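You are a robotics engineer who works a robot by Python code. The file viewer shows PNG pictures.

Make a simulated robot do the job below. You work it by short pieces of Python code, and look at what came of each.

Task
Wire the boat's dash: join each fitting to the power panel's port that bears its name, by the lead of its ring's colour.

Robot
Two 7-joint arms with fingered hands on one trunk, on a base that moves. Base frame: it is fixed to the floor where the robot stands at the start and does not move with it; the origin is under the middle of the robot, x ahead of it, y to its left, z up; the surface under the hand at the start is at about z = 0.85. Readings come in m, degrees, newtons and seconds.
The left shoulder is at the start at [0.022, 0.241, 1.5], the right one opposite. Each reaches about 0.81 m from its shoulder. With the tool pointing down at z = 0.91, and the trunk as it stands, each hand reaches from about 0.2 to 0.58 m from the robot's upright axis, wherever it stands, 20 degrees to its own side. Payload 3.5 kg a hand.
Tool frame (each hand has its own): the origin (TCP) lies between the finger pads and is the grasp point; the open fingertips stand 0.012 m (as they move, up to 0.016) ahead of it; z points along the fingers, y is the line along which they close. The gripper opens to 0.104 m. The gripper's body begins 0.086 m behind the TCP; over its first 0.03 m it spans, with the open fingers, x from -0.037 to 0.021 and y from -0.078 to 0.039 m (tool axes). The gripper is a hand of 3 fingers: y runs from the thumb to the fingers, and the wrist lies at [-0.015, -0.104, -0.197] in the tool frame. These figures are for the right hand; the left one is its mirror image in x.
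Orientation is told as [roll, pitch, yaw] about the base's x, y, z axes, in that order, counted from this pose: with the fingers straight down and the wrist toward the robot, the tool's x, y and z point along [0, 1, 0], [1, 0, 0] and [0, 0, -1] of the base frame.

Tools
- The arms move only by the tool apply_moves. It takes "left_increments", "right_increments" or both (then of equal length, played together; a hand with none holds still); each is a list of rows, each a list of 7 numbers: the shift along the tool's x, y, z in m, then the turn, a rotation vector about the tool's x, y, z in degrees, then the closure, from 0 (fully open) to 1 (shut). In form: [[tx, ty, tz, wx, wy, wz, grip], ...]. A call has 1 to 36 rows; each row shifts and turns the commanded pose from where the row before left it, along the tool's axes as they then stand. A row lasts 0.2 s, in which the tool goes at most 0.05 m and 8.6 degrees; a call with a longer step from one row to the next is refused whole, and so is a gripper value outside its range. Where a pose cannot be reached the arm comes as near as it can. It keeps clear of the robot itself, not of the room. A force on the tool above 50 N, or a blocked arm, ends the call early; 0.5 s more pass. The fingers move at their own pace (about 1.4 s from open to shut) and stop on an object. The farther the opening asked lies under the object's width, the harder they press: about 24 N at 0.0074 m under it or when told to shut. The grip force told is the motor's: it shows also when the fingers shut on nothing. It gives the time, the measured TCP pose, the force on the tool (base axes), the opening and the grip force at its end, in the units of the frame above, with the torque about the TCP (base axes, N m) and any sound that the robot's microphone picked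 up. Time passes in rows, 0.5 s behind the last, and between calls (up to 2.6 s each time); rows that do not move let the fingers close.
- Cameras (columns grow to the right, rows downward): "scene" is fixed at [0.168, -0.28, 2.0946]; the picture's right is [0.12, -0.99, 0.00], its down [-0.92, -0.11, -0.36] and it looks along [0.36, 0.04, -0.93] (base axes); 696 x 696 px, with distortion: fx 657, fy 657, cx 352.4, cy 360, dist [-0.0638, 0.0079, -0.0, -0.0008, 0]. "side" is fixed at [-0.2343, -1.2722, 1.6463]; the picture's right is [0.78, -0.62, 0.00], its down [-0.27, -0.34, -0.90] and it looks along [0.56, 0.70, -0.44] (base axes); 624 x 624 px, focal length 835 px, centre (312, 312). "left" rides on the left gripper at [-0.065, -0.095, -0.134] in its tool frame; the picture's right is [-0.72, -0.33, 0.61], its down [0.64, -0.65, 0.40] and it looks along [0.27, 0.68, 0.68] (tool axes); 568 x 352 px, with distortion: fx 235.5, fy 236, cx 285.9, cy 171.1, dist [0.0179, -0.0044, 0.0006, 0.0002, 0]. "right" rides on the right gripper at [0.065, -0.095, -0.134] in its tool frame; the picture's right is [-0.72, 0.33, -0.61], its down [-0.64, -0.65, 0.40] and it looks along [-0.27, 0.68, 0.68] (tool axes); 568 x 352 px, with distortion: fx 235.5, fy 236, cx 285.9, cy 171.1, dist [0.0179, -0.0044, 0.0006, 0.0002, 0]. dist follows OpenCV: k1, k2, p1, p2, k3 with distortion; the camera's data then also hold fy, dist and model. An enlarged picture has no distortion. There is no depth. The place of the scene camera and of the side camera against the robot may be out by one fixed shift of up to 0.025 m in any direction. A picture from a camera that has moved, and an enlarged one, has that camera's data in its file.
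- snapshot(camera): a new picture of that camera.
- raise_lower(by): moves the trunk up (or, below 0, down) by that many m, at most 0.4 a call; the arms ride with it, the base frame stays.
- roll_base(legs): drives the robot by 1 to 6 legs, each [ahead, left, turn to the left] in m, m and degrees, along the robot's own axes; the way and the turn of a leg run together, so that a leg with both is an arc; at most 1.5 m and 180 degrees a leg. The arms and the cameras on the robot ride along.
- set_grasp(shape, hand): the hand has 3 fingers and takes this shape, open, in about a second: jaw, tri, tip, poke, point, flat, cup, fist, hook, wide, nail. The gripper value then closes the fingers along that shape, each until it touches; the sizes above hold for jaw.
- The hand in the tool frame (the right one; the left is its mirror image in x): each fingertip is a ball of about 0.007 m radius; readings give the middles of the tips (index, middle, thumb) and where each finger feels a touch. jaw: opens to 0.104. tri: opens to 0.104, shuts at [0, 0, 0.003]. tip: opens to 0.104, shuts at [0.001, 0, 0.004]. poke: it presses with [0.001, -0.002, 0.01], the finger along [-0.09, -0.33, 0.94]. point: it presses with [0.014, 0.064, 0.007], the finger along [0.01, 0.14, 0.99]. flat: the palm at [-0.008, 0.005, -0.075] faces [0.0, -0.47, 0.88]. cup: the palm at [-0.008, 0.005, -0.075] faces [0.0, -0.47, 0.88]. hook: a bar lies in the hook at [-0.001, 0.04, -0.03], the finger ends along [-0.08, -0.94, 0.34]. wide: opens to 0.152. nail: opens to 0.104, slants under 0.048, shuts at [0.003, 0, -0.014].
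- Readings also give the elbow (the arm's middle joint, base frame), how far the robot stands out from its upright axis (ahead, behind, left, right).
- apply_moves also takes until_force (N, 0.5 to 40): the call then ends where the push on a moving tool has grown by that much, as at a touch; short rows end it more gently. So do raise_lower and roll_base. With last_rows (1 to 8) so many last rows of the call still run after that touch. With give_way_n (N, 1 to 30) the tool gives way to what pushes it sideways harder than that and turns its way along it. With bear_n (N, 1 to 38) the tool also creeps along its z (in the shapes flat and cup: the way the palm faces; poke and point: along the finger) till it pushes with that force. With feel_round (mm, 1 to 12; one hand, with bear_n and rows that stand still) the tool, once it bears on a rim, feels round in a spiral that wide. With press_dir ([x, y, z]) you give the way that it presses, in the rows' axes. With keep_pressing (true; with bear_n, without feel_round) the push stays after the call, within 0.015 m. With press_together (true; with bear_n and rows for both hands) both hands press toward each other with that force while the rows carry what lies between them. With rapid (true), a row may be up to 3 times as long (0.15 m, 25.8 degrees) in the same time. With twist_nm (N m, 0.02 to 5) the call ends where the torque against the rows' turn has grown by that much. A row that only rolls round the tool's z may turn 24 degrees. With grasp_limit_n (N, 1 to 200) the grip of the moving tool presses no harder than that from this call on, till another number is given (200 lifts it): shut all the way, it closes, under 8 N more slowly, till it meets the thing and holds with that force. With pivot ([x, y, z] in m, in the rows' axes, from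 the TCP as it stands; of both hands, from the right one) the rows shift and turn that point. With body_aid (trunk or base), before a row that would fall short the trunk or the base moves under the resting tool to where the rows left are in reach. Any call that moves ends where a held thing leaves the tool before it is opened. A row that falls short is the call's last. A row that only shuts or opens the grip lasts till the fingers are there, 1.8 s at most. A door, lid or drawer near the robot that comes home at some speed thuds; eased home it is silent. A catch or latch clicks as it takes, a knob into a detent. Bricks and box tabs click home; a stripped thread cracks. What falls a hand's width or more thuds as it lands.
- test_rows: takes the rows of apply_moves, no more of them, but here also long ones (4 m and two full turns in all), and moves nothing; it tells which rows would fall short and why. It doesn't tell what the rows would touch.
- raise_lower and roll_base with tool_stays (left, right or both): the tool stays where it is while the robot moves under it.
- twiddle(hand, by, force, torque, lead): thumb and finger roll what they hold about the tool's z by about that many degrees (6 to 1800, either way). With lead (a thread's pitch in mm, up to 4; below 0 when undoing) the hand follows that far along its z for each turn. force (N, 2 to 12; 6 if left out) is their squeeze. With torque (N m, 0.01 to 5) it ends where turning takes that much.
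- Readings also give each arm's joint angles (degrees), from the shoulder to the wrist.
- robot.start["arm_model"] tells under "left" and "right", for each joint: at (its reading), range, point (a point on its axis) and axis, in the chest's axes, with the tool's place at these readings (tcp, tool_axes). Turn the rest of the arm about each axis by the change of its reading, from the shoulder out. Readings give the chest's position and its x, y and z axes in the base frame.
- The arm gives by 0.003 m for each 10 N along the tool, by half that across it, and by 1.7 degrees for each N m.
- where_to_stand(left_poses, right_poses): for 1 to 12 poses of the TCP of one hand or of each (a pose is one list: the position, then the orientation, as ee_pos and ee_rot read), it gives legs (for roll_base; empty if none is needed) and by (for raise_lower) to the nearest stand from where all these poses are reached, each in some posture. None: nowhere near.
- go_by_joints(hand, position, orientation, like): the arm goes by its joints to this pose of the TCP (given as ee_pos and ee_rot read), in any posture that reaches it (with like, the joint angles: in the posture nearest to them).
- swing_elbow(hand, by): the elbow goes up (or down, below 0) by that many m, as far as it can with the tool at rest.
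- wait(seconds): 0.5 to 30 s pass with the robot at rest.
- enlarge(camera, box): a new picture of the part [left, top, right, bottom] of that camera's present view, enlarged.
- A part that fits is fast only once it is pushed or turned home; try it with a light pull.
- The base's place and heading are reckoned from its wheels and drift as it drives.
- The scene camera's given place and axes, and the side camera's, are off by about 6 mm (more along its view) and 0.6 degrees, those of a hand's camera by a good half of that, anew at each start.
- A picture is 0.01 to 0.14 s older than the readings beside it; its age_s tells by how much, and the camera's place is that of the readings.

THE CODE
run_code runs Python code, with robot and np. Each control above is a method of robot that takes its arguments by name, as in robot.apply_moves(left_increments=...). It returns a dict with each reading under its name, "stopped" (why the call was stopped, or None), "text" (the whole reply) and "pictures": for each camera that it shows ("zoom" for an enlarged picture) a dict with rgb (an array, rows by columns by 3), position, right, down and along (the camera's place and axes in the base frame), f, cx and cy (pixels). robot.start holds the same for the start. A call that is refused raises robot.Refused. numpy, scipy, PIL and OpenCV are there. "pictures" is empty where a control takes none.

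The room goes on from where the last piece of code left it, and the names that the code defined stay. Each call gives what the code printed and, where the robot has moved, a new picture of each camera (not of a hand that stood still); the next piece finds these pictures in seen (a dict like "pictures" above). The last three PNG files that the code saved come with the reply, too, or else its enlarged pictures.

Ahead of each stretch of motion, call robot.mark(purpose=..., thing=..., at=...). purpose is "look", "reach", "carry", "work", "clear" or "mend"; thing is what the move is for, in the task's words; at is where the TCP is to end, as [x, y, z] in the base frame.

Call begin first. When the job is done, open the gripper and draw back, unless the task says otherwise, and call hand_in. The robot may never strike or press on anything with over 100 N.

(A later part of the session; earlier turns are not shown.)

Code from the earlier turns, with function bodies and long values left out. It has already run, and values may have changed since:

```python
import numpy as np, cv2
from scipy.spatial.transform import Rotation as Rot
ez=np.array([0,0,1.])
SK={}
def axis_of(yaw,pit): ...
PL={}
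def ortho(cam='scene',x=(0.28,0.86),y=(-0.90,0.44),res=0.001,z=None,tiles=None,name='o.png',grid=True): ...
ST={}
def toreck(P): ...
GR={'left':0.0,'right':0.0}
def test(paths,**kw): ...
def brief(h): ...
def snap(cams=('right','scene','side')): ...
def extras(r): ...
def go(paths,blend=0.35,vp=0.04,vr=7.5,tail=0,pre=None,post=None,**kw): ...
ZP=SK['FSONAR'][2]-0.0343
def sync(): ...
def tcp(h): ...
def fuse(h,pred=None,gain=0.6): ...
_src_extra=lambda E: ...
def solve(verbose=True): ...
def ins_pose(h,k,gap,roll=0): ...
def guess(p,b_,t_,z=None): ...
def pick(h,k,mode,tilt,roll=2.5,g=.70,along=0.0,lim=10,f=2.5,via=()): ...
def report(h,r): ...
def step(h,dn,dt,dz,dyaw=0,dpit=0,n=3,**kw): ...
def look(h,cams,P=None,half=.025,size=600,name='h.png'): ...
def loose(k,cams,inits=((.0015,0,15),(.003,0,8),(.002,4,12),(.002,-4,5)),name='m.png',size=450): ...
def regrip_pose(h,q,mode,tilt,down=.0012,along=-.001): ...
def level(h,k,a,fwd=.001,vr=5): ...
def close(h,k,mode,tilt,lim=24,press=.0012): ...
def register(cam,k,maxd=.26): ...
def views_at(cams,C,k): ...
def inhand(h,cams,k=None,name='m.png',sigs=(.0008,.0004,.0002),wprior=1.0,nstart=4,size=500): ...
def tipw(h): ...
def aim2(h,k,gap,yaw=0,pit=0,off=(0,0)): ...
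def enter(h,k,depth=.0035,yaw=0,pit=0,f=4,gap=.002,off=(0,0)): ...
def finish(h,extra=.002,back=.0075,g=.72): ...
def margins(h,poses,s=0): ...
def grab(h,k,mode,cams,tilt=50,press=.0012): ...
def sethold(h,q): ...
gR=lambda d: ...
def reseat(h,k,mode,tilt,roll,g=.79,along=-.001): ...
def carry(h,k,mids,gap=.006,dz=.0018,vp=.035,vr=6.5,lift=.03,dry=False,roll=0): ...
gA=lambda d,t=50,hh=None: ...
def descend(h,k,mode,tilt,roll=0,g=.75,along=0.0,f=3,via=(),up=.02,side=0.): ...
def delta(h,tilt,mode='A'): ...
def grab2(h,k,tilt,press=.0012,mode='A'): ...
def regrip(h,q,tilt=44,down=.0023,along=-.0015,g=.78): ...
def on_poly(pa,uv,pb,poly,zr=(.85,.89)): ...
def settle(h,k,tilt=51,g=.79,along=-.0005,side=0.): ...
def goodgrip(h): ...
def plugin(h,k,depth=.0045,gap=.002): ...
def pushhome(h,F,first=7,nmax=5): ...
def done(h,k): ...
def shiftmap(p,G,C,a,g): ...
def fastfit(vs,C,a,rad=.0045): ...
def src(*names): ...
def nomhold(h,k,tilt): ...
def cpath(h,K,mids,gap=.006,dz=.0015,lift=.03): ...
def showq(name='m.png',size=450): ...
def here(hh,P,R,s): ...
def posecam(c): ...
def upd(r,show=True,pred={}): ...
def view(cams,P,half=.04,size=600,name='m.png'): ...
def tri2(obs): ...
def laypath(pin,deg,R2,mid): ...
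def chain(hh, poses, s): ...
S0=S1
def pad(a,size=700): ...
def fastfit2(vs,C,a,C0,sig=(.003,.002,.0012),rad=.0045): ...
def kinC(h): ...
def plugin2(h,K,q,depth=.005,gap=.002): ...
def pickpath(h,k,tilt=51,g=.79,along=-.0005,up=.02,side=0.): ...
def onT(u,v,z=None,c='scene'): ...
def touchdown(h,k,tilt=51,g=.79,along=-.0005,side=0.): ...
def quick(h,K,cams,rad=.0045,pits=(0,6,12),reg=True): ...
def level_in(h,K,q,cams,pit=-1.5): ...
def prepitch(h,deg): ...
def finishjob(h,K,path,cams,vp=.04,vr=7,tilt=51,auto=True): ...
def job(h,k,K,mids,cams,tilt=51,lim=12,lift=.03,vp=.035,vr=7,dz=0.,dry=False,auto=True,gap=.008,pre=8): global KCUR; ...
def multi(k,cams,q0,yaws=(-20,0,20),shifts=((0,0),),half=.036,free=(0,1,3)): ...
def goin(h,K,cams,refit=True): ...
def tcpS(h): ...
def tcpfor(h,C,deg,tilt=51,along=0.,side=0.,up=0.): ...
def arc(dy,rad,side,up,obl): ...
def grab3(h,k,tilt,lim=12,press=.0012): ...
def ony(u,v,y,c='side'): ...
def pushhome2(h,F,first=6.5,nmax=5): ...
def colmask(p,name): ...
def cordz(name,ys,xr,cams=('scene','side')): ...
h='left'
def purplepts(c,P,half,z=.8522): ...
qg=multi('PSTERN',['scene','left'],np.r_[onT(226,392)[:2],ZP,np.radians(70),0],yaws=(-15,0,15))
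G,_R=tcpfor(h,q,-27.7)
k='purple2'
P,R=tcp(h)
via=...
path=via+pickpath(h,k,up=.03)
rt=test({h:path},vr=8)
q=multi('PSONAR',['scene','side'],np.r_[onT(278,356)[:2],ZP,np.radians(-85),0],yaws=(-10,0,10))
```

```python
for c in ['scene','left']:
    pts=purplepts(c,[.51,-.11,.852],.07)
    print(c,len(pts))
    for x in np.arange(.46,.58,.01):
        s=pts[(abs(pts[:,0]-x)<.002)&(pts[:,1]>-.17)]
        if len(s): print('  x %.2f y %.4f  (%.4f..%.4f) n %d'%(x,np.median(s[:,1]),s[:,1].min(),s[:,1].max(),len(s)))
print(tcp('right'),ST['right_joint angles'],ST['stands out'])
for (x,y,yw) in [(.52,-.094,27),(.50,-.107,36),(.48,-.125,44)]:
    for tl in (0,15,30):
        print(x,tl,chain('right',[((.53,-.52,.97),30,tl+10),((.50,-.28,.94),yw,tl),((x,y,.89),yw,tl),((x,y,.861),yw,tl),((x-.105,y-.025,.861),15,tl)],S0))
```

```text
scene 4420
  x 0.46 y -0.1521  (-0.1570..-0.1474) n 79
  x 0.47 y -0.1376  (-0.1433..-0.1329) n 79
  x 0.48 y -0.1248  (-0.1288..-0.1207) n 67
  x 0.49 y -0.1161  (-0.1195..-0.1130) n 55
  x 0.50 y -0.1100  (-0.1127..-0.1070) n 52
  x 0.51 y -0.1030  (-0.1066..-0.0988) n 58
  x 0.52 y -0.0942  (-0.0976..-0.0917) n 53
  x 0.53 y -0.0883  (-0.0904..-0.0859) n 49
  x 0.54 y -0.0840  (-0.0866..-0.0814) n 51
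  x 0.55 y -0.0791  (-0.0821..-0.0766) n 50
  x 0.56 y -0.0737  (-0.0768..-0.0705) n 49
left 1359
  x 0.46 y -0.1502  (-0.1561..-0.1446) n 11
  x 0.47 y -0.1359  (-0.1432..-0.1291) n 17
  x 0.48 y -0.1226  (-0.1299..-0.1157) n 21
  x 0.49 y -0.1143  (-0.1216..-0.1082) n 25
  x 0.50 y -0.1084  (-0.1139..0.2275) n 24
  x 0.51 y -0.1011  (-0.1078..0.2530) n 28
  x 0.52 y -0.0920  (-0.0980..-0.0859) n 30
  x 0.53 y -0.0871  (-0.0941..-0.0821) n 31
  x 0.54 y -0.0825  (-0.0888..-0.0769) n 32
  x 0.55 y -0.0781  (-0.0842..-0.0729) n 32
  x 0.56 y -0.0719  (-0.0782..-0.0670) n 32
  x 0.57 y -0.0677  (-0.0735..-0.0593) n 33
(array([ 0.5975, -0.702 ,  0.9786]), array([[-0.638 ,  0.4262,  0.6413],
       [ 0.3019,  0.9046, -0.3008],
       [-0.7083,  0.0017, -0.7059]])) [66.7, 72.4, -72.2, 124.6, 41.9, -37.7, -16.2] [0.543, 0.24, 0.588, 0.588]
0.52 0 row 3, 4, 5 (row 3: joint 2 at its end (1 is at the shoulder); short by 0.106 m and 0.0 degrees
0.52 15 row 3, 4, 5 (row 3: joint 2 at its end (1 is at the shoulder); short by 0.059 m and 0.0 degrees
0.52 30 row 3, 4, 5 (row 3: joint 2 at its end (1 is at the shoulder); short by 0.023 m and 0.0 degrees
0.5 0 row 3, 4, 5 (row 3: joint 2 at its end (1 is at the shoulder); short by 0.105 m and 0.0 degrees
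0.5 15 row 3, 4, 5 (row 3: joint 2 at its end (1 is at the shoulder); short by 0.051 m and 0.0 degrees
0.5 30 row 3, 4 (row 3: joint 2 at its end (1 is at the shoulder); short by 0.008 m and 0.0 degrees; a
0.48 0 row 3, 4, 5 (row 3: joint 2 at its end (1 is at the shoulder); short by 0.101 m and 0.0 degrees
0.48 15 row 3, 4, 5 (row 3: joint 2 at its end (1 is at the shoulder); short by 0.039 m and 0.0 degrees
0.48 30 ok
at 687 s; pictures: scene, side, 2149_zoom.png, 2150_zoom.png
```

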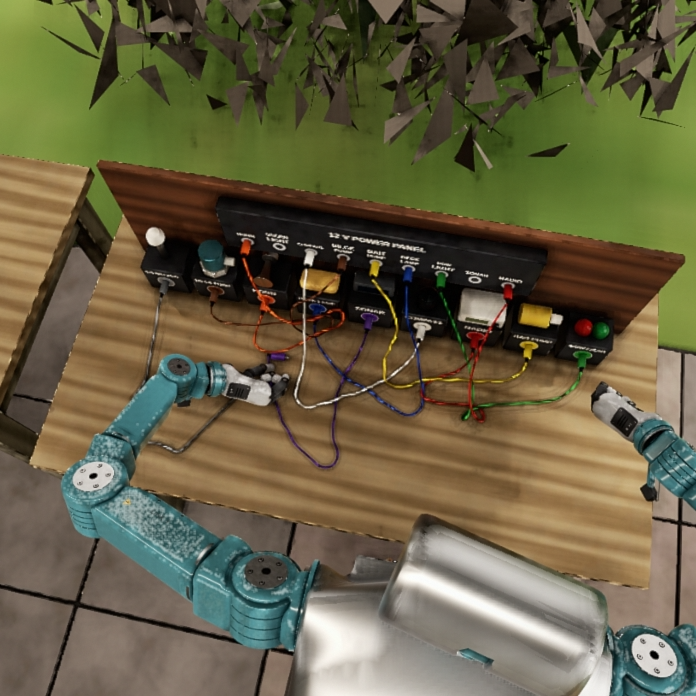

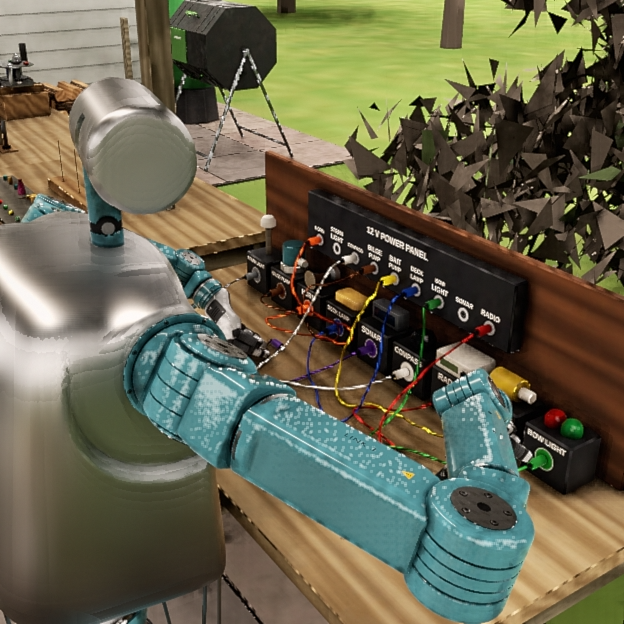

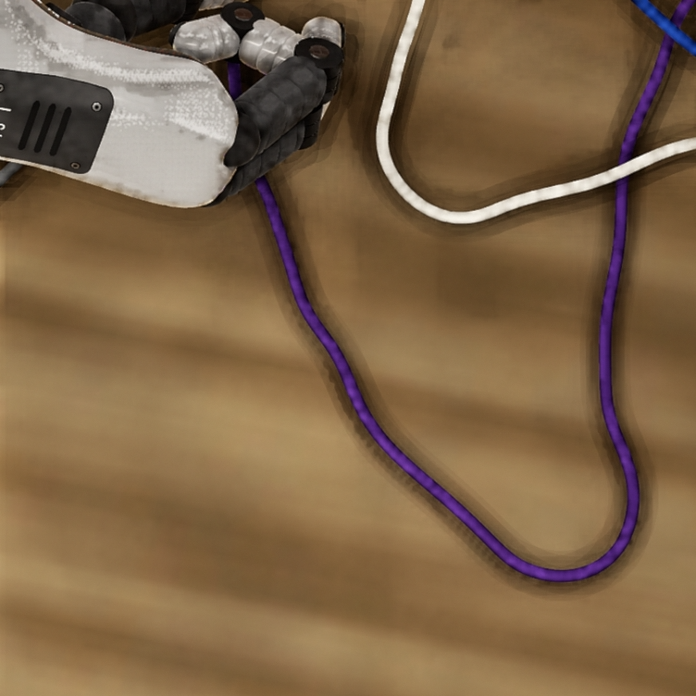

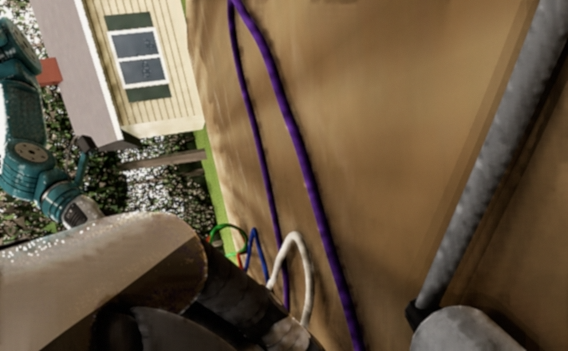

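```python
Cc=np.array([.478,-.1262]); tl=42
Rn=gA(46,tl,'right'); G=np.r_[Cc,.857]-Rn@np.array([.0005,-.0005,.0035])
pr=[(np.array([.54,-.55,.975]),gA(15,48,'right'),.82),(np.array([.485,-.30,.94]),gA(40,45,'right'),.86),(G+ez*.022-axis_of(np.radians(46),0)*.008,Rn,.86),(G+ez*.005,Rn,.86)]
P,R=tcp('left'); pl=[(P+np.array([-.004,.008,.02]),R,.79),(np.array([.605,-.05,.905]),gA(-18,51,'left'),.79)]
print(chain('right',[(p[0],y,t) for p,y,t in zip(pr,(15,40,46,46),(48,45,tl,tl))]+[((.43,-.138,.859),30,tl),((.38,-.14,.859),18,tl)],S0))
rt=test({'right':pr,'left':pl})
if 'every row is in reach' in rt['text']:
    robot.mark(purpose='reach',thing='purple lead: its cord, to draw the plug out and hold it',at=toreck(G))
    r=go({'right':pr,'left':pl})
    snap(('right','left','scene','side'))
    P,R=tcp('right')
    for t in ST['right_fingertips']: print(P+R@np.array(t))
    pts=purplepts('right',np.r_[Cc,.852],.03); a_=axis_of(np.radians(46),0); l_=np.cross(ez,a_); d=pts-np.r_[Cc,0]
    for s_ in np.arange(-.03,.031,.01):
        m=abs(d@a_-s_)<.002
        if m.any(): print('%.2f'%s_,np.round(np.median(d[m]@l_)*1000,1),m.sum())
    view(['right','scene'],np.r_[Cc,.856],.035,700)
```

```text
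ok
19 rows: every row is in reach | left fingertips at the last pose, as now bent (base frame): [[0.606, -0.07, 0.903], [0.58, -0.04, 0.943], [0.617, -0.036, 0.904]] | right fingertips at the last pose, as now bent (base frame): [[0.469, -0.115, 0.862], [0.466, -0.15, 0.906], [0.495, -0.141, 0.863]]
right t 691.6 P [ 0.4745 -0.1254  0.8648] rot [-42.1   0.  136. ] F [0.8, 0.3, -1.0] open 0.0143 grip 0.0 q [68.3, -14.1, -93.0, 71.1, 80.0, -33.5, -79.0] stop: None
   err mm [-1.8  1.8 -0.1] deg [ 0.07 -0.07 -0.02] 19 rows; elbow [0.4054, -0.5614, 1.0598]
left t 691.6 P [ 0.6057 -0.0496  0.9051] rot [  50.8   -0.1 -107.9] F [0.6, -0.1, 0.2] open 0.0226 grip 0.0 q [38.9, 85.2, -57.8, 96.4, 154.8, -40.2, -158.5] stop: None
   err mm [0.7 0.4 0.1] deg [-0.03  0.22  0.08] 19 rows; elbow [0.2567, 0.1362, 1.1659]
[ 0.4655 -0.1142  0.8612]
[ 0.46   -0.1467  0.9059]
[ 0.4872 -0.1342  0.8636]
-0.03 -4.5 135
-0.02 -2.7 108
-0.01 -1.4 97
0.00 -0.7 73
0.03 -8.7 50
at 692 s; pictures: scene, right, left, side, m.png
```

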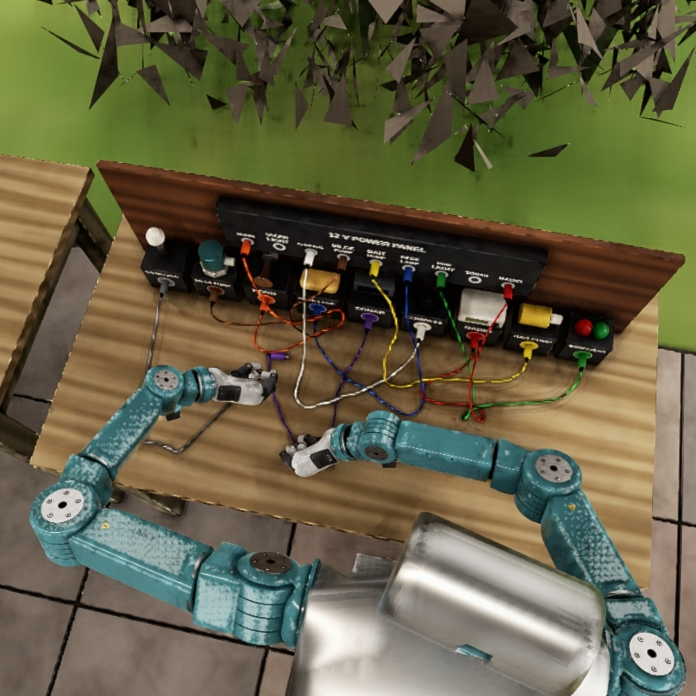

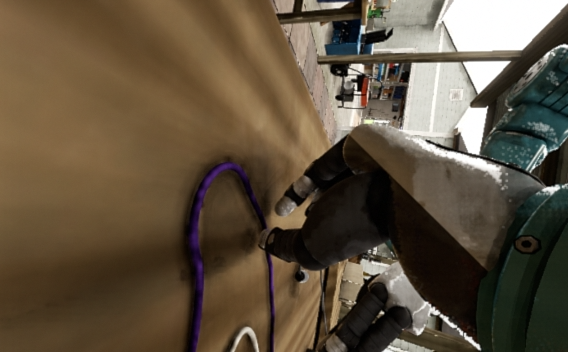

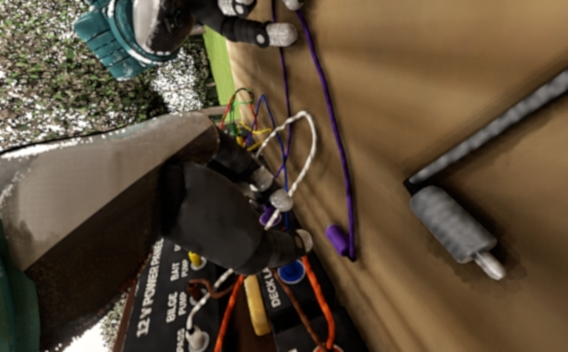

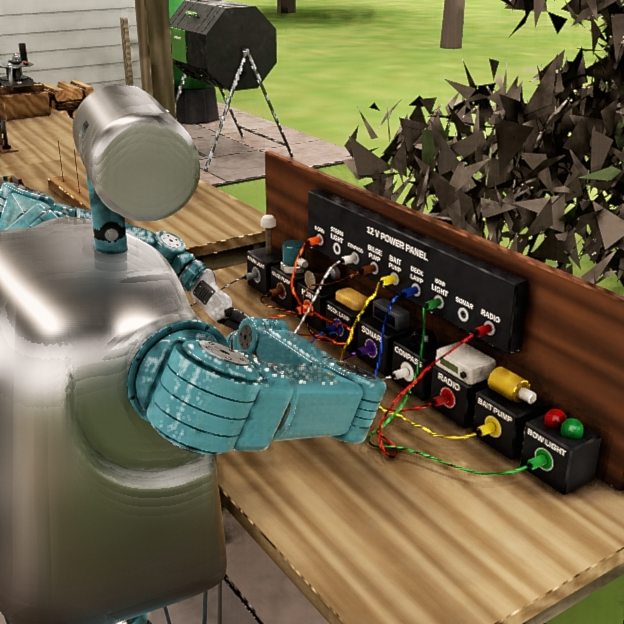

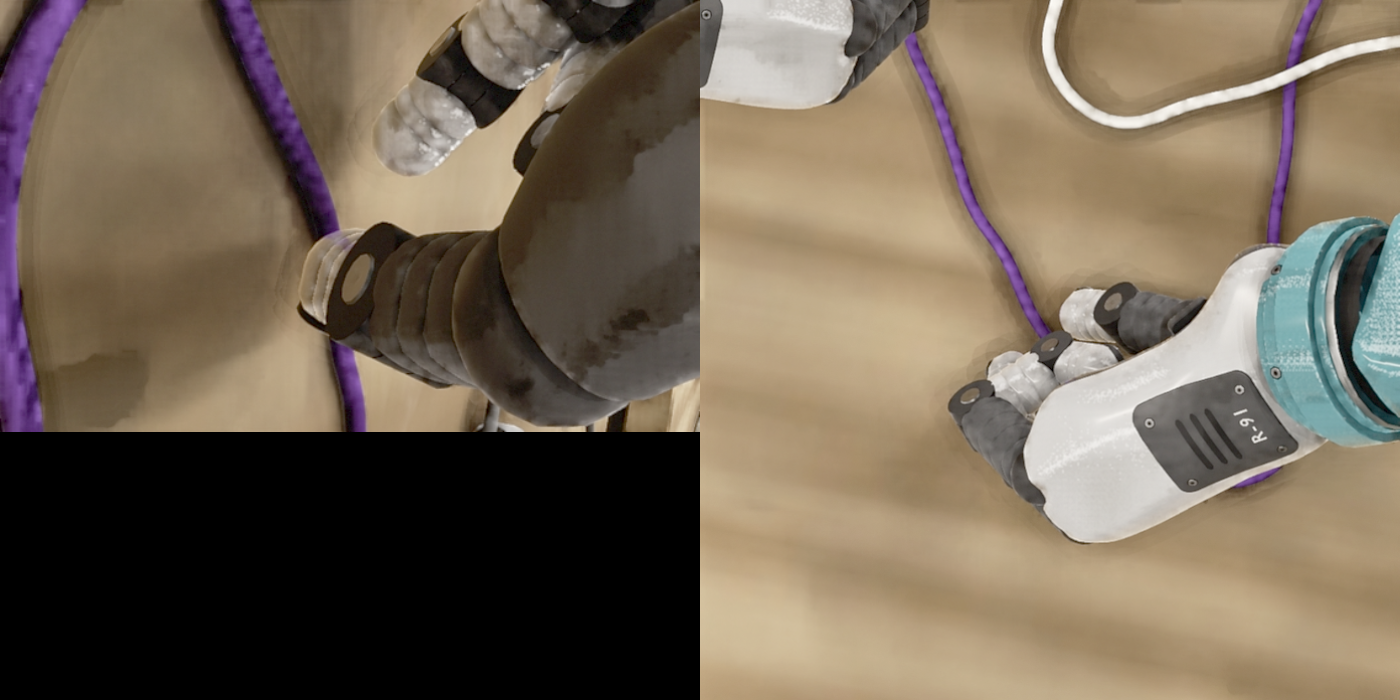

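```python
hh='right'; P,R=tcp(hh); dh=np.array([.0018,-.0019,0]); dv=-ez*.009; n=7
robot.mark(purpose='reach',thing='purple lead: pinch its cord',at=toreck(P+dh-ez*.004))
r=upd(robot.apply_moves(right_increments=[[*map(float,R.T@(dv/n+(dh if i==0 else 0))),0,0,0,.87] for i in range(n)],until_force=2.5),False); GR[hh]=.87; extras(r); brief(hh)
def tipsW(hh):
    P,R=tcp(hh)
    print('tips',[np.round(P+R@np.array(t),4).tolist() for t in ST[hh+'_fingertips']][::2],'touch',[np.round(P+R@np.array(t),4).tolist() for t in (ST.get(hh+'_touch') or []) if t is not None])
tipsW(hh)
P,R=tcp(hh); pd=[*map(float,R.T@-ez)]
try:
    r=upd(robot.apply_moves(right_increments=[[0,0,0,0,0,0,.97],[0,0,0,0,0,0,.97],[0,0,0,0,0,0,.97]],bear_n=3,press_dir=pd,grasp_limit_n=5),False); GR[hh]=.97; extras(r); brief(hh)
except robot.Refused as e: print(e)
tipsW(hh)
view(['right','left'],np.r_[Cc,.856],.03,700)
```

```text
>> right_touch: [[0.0034, 0.0148, 0.0114], -, -] | stopped in row 5 (right hand): the force on the tool changed by as much as was asked; the commanded pose now lies on the row's line, as far along as the tool got
right t 693.2 P [ 0.4784 -0.1283  0.8611] rot [-42.1   0.1 136. ] F [-0.4, -0.8, 0.1] open 0.0138 grip 0.0 q [67.8, -13.9, -92.8, 70.3, 80.8, -33.5, -80.7] stop: stopped in row 5 (right hand): the force on the tool changed by as much as was asked; the commanded pose now lies on the row's line, as far along as the tool got
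tips [[0.4694, -0.1171, 0.8575], [0.4899, -0.1367, 0.8598]] touch [[0.4714, -0.1143, 0.8504]]
  >> left_mean force: [-0.21, -0.03, -0.11] | right_mean force: [-0.53, 0.79, 2.85] | right_touch: [[0.0035, 0.007, 0.0112], -, -]
right t 694.7 P [ 0.4784 -0.1285  0.861 ] rot [-42.1   0.1 136. ] F [-0.2, 0.0, 3.6] open 0.0063 grip 5.4 q [67.7, -13.8, -92.8, 70.4, 80.7, -33.4, -80.7] stop: None
tips [[0.4753, -0.1234, 0.8577], [0.4836, -0.1317, 0.8595]] touch [[0.4768, -0.1201, 0.8504]]
at 695 s; pictures: scene, right, side, m.png
```

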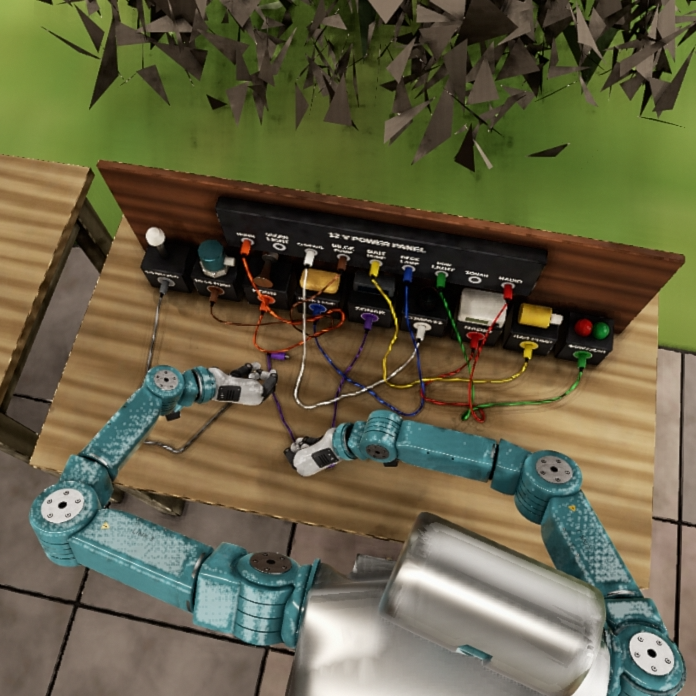

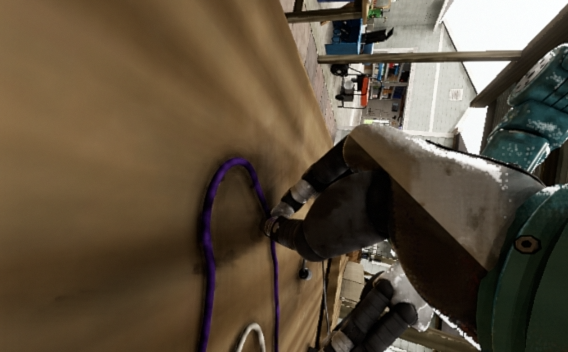

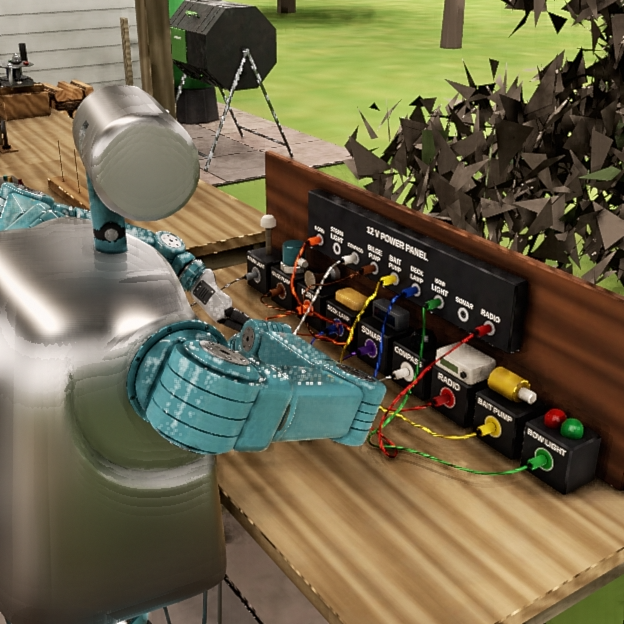

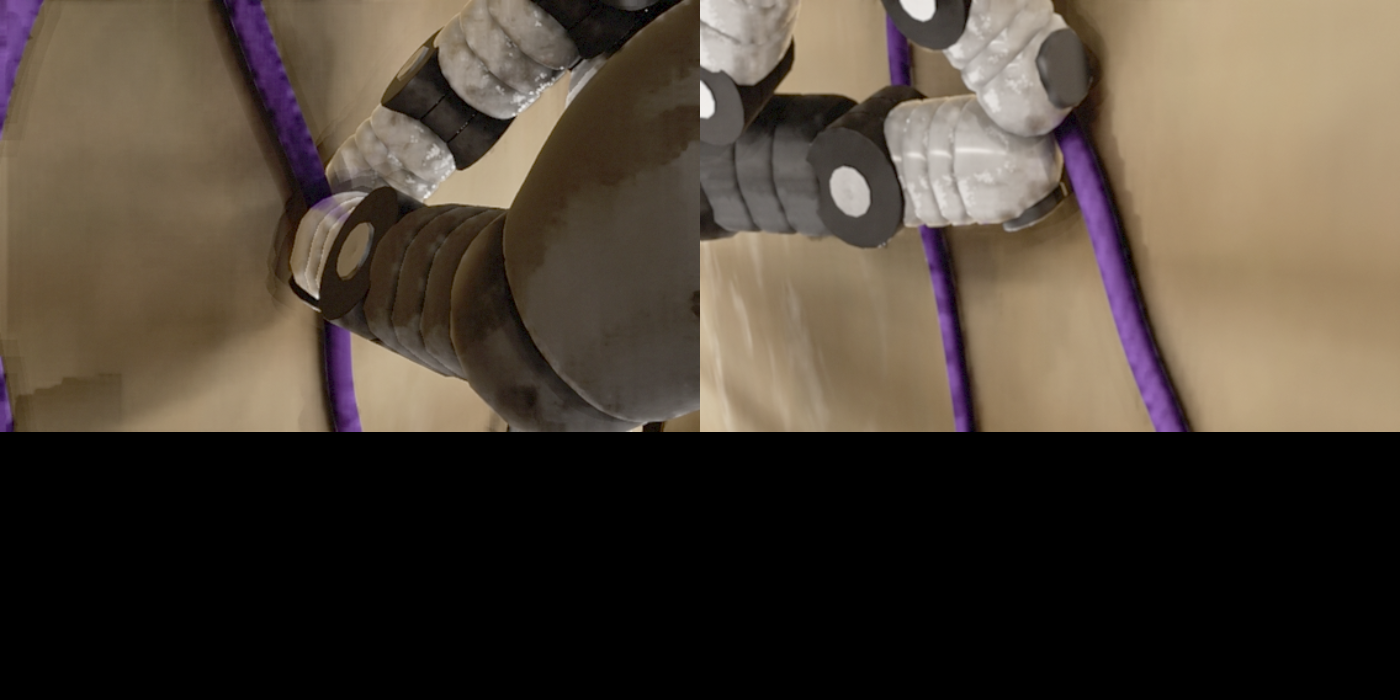

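```python
def rollR(deg,tl,ro): return Rot.from_rotvec(axis_of(np.radians(deg),0)*np.radians(ro)).as_matrix()@gA(deg,tl,'right')
P,R=tcp(hh); print('thumb side z',(rollR(46,tl,8)@[0,-1,0])[2])
def bearrows(hh,poses,g):
    P,R=tcp(hh); rows=[]
    for Pn,Rn,n in poses:
        P0,R0=P,R; w=Rot.from_matrix(R0.T@Rn).as_rotvec()
        for i in range(1,n+1):
            Pi=P0+(Pn-P0)*i/n; Ri=R0@Rot.from_rotvec(w*i/n).as_matrix()
            rows.append([*map(float,R.T@(Pi-P)),*map(float,np.degrees(Rot.from_matrix(R.T@Ri).as_rotvec())),g]); P,R=Pi,Ri
    return rows
rows=bearrows(hh,[(P,rollR(46,tl,8),2),(P+[-.018,-.012,0],rollR(42,tl,8),3),(P+[-.047,-.019,0],rollR(33,tl,8),3)],.97)
t=robot.test_rows(right_increments=rows)['text']; print(t[:80])
if 'every row' in t:
    robot.mark(purpose='carry',thing='purple lead: draw its free plug out into the open',at=toreck(P+[-.047,-.019,0]))
    r=upd(robot.apply_moves(right_increments=rows,bear_n=4,press_dir=[*map(float,R.T@-ez)]),False); extras(r); brief(hh); tipsW(hh)
    snap(('left','scene'))
    view(['left','scene'],[.56,-.08,.856],.12,700)
```

```text
thumb side z -0.13917310096006538
every row is in reach
right fingertips at the last pose, as now bent (base frame
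  >> right_touch: [-, -, [0.0005, -0.0061, 0.0087]]
right t 696.8 P [ 0.4323 -0.1482  0.8597] rot [-42.3  -7.9 123. ] F [1.2, 0.4, 3.6] open 0.0063 grip 5.1 q [54.6, -5.3, -88.9, 90.3, 41.6, -34.9, -44.0] stop: None
tips [[0.4295, -0.1435, 0.8572], [0.4358, -0.1517, 0.8595]] touch [[0.4396, -0.1495, 0.8522]]
at 697 s; pictures: scene, right, side, m.png
```

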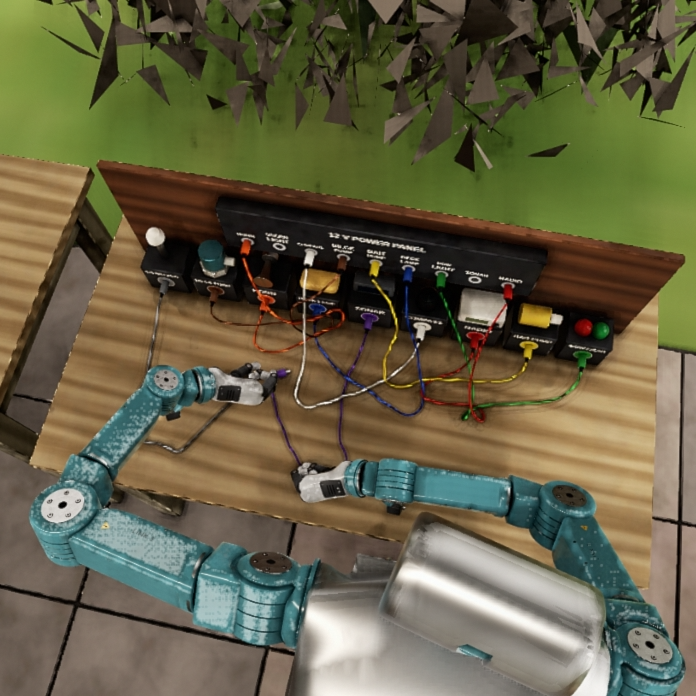

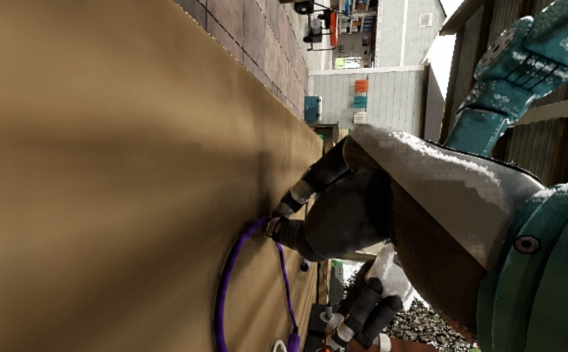

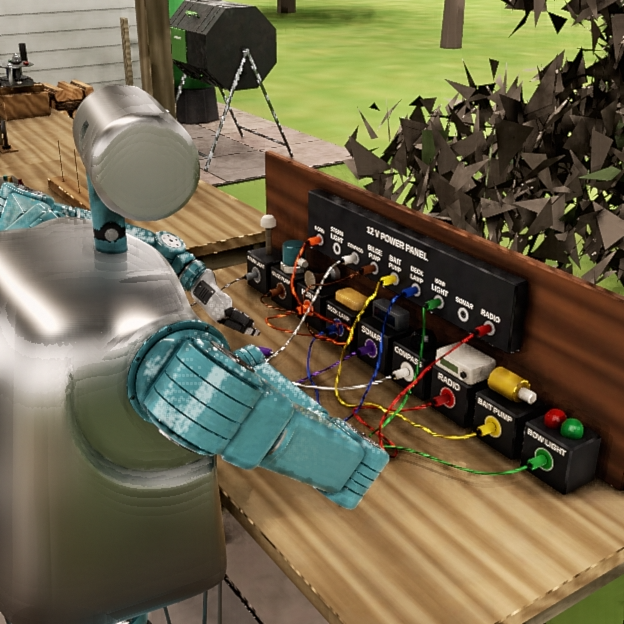

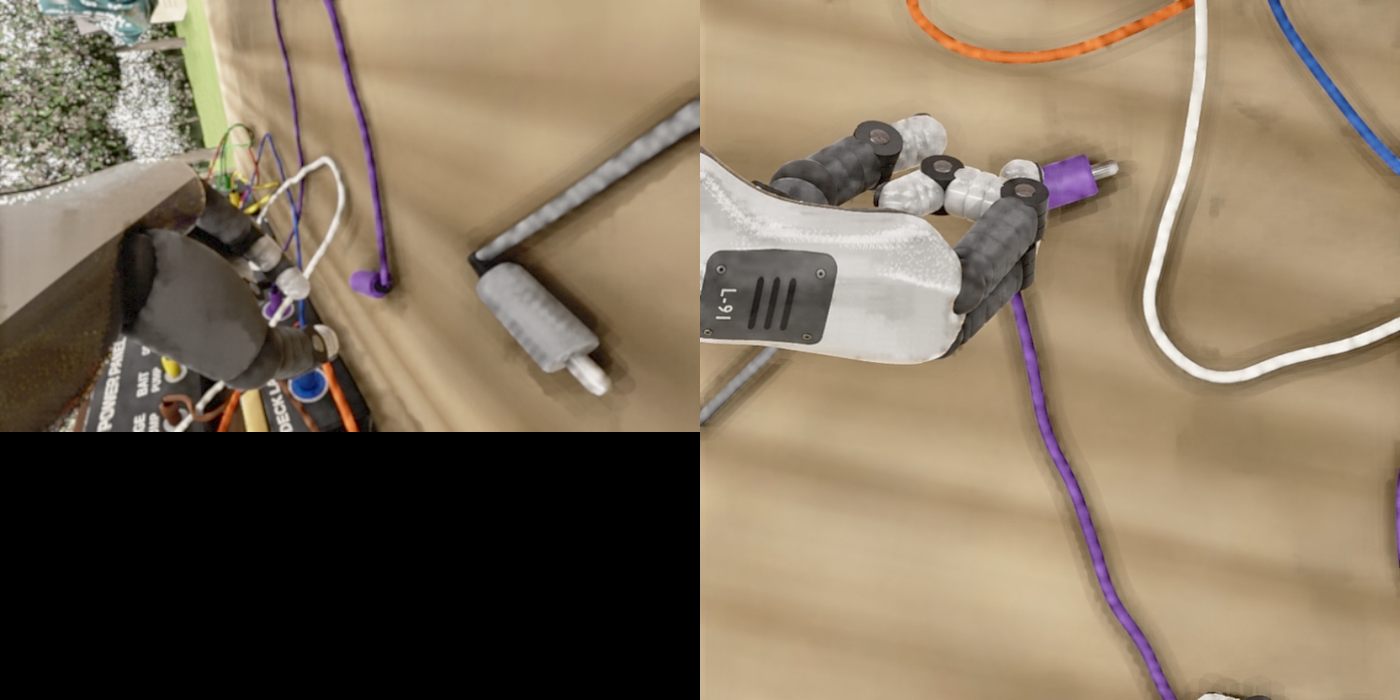

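```python
P,R=tcp(hh)
rows=bearrows(hh,[(P+[-.025,.002,0],rollR(27,tl,8),3),(P+[-.052,.012,0],rollR(22,tl,8),3)],.97)
t=robot.test_rows(right_increments=rows)['text']; print(t[:180])
if 'every row' in t:
    robot.mark(purpose='carry',thing='purple lead: draw its free plug out into the open and hold the cord',at=toreck(P+[-.052,.012,0]))
    r=upd(robot.apply_moves(right_increments=rows,bear_n=4,press_dir=[*map(float,R.T@-ez)],keep_pressing=True),False); extras(r); brief(hh); tipsW(hh)
    snap(('left','scene','right'))
    view(['left','scene'],[.56,-.08,.856],.08,700)
```

```text
every row is in reach
right fingertips at the last pose, as now bent (base frame): [[0.381, -0.134, 0.857], [0.358, -0.159, 0.906], [0.386, -0.143, 0.859]]
  >> right_still pressing with: 4 | right_touch: [[0.003, 0.0044, 0.0083], -, [0.0011, -0.0069, 0.0103]]
right t 698.5 P [ 0.3805 -0.136   0.8604] rot [-41.8  -8.2 112. ] F [2.3, -0.4, 3.8] open 0.0063 grip 5.4 q [38.2, -9.0, -86.5, 97.5, 12.4, -48.8, -28.5] stop: None
tips [[0.3786, -0.1309, 0.858], [0.3849, -0.1419, 0.8601]] touch [[0.3815, -0.1296, 0.8529], [0.3882, -0.1389, 0.8511]]
at 699 s; pictures: scene, right, side, m.png
```

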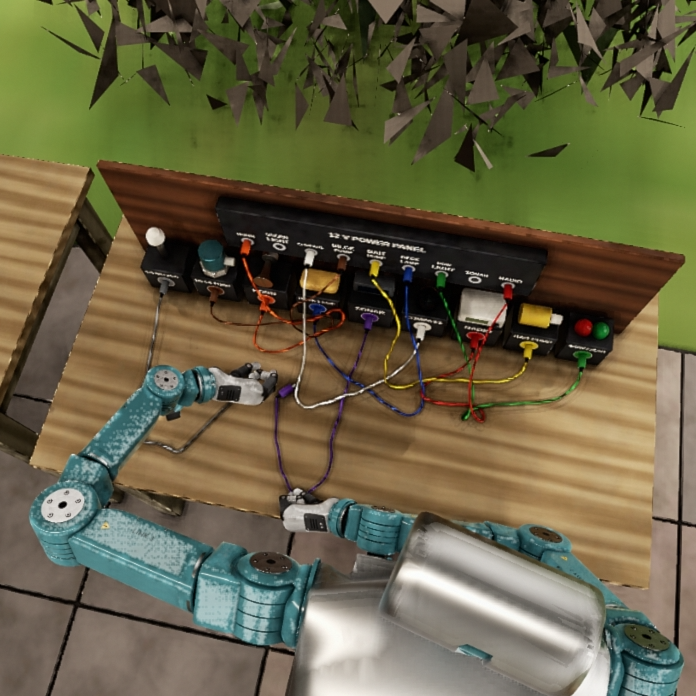

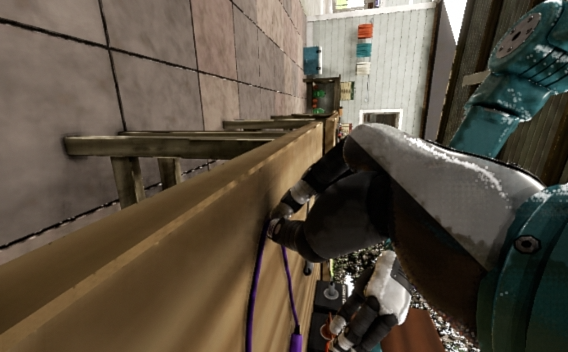

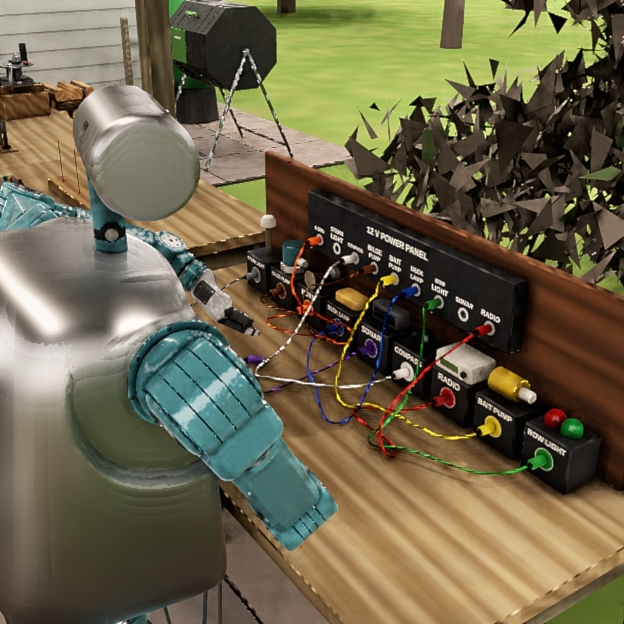

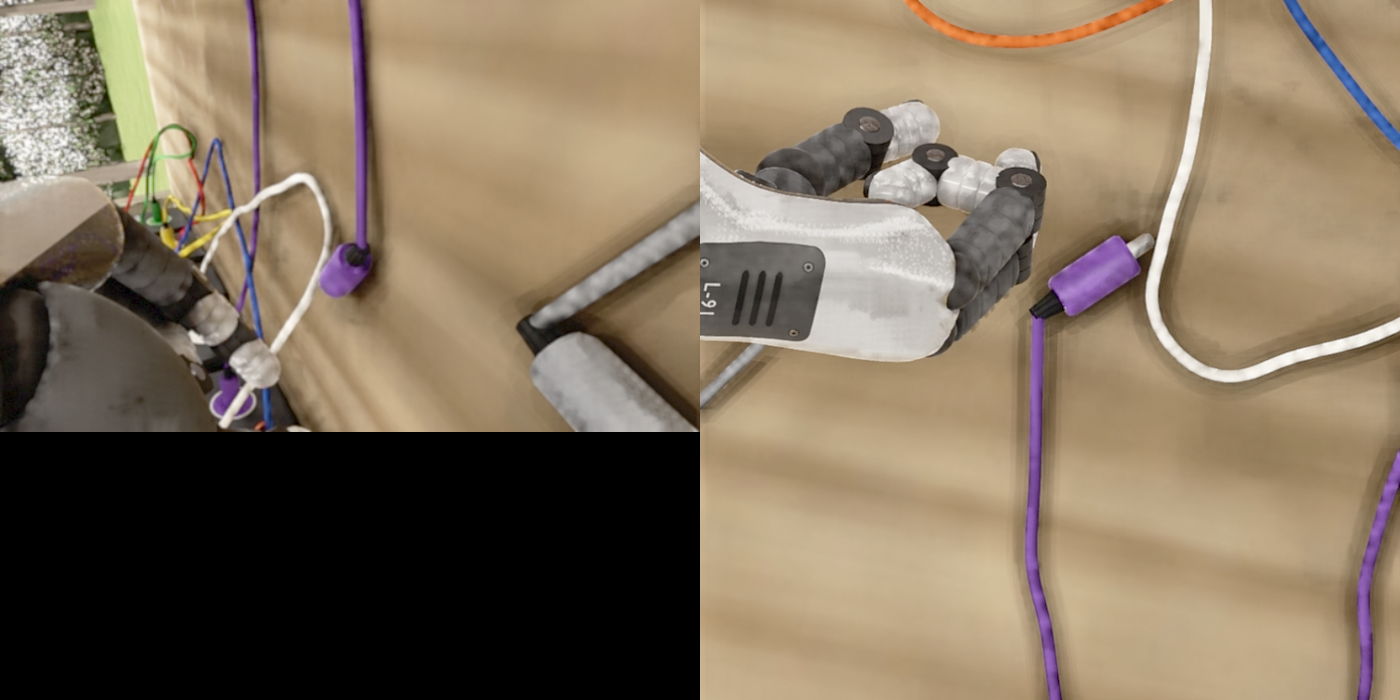

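```python
sync()
q=multi('PSONAR',['scene','left'],np.r_[onT(286,390)[:2],ZP,np.radians(-45),0],yaws=(-10,0,10))
for y in (-25,-32,-38,-44,-50):
    G,_R=tcpfor('left',q,y)
    print(y,chain('left',[(G+ez*.03,y,51),(G,y,51)],S0),'|',chain('left',[(G+ez*.03,y,51),(G,y,51),(G+ez*.03,y,51),((.555,-.14,.93),y+5,51),((.60,-.27,1.02),-20,51),((.64,-.38,1.06),-10,51),((.70,-.42,1.03),-5,51),((.76,-.43,1.03),-5,51)],S0))
print(ST['left_joint angles'])
```

```text
0.359 [ 0.5854 -0.0909  0.8573] [-48.   0.]
  0.359 [ 0.5854 -0.0909  0.8573] [-48.   0.]
  0.329 [ 0.5859 -0.0907  0.8573] [-51.1   0. ]
-25 ok | ok
-32 ok | ok
-38 ok | ok
-44 ok | ok
-50 ok | ok
[38.9, 85.2, -57.8, 96.4, 154.8, -40.2, -158.6]
at 699 s; pictures: scene, side, a.png
```

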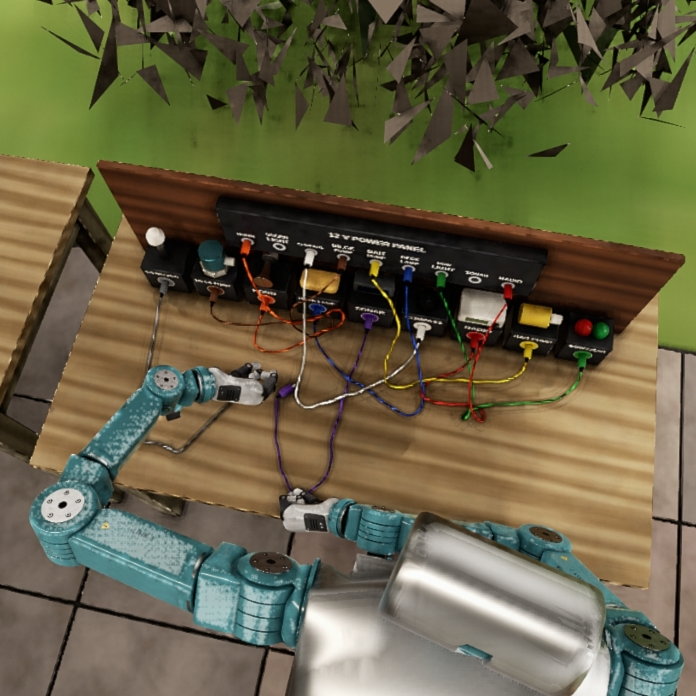

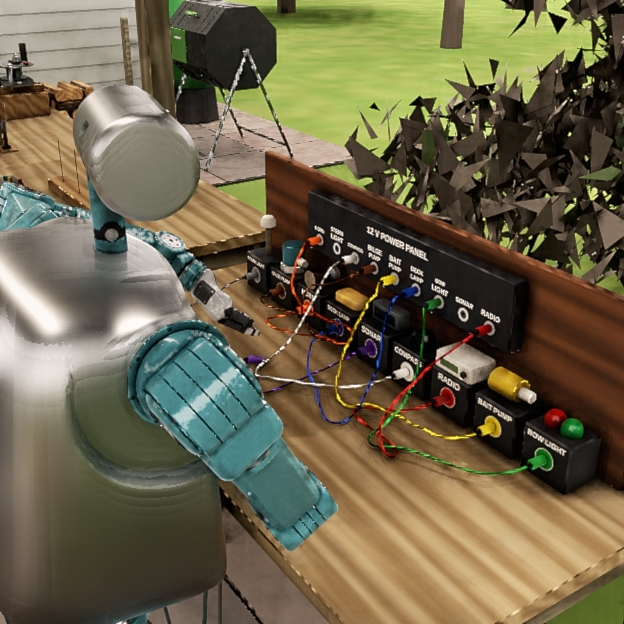

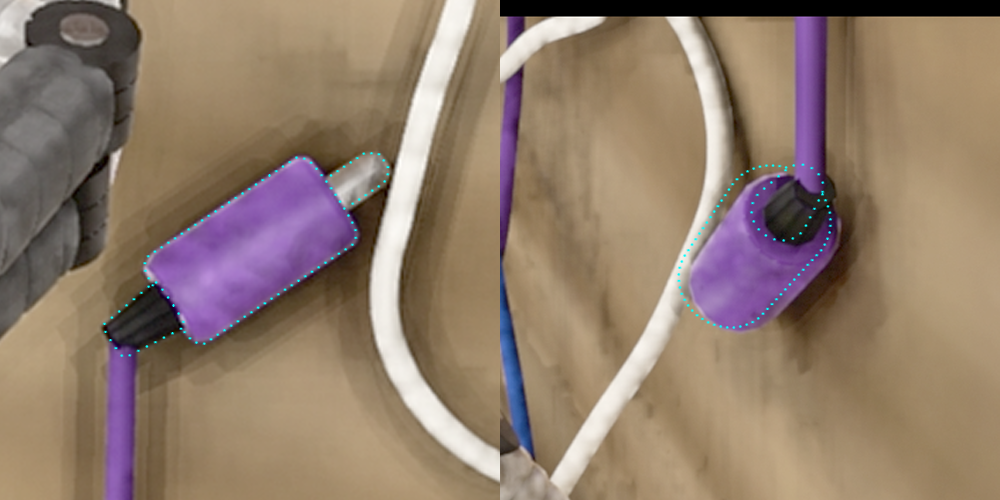

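```python
h='left'; k='purple2'; PL[k]=q.copy()
path=pickpath(h,k,up=.028)
rt=test({h:path},vp=.03)
if 'every row is in reach' in rt['text']:
    robot.mark(purpose='reach',thing='purple lead: its free plug',at=toreck(path[-1][0]))
    r=go({h:path},vp=.025,vr=7)
    q2=multi(k,['left','scene','right'],PL[k],yaws=(0,))
    print(q2-PL[k]); q3=multi(k,['left'],PL[k],yaws=(0,),free=(0,1)); tipsW('left')
    view(['left','scene','right'],PL[k][:3],.035,600)
```

```text
7 rows: every row is in reach | left fingertips at the last pose, as now bent (base frame): [[0.575, -0.106, 0.862], [0.568, -0.066, 0.902], [0.602, -0.081, 0.863]]
  >> right_still pressing with: 4 | right_touch: [-, -, [0.0014, -0.0073, 0.0108]]
left t 700.6 P [ 0.584  -0.09    0.8647] rot [  51.1   -0.1 -137.9] F [0.0, 0.0, -0.7] open 0.0226 grip 0.0 q [42.0, 68.0, -52.6, 77.2, 138.3, -73.9, -167.0] stop: None
   err mm [ 0.9 -0.8 -0. ] deg [-0.14  0.01  0.07] 7 rows; elbow [0.3048, 0.1043, 1.0997]
  0.223 [ 0.5853 -0.0914  0.8573] [-48.5   0. ]
[-0.0001 -0.0004  0.     -0.009   0.    ]
  0.291 [ 0.5863 -0.0941  0.8573] [-48.   0.]
tips [[0.5731, -0.1037, 0.8617], [0.5995, -0.0792, 0.8626]] touch []
at 701 s; pictures: scene, left, side, a.png, m.png
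```

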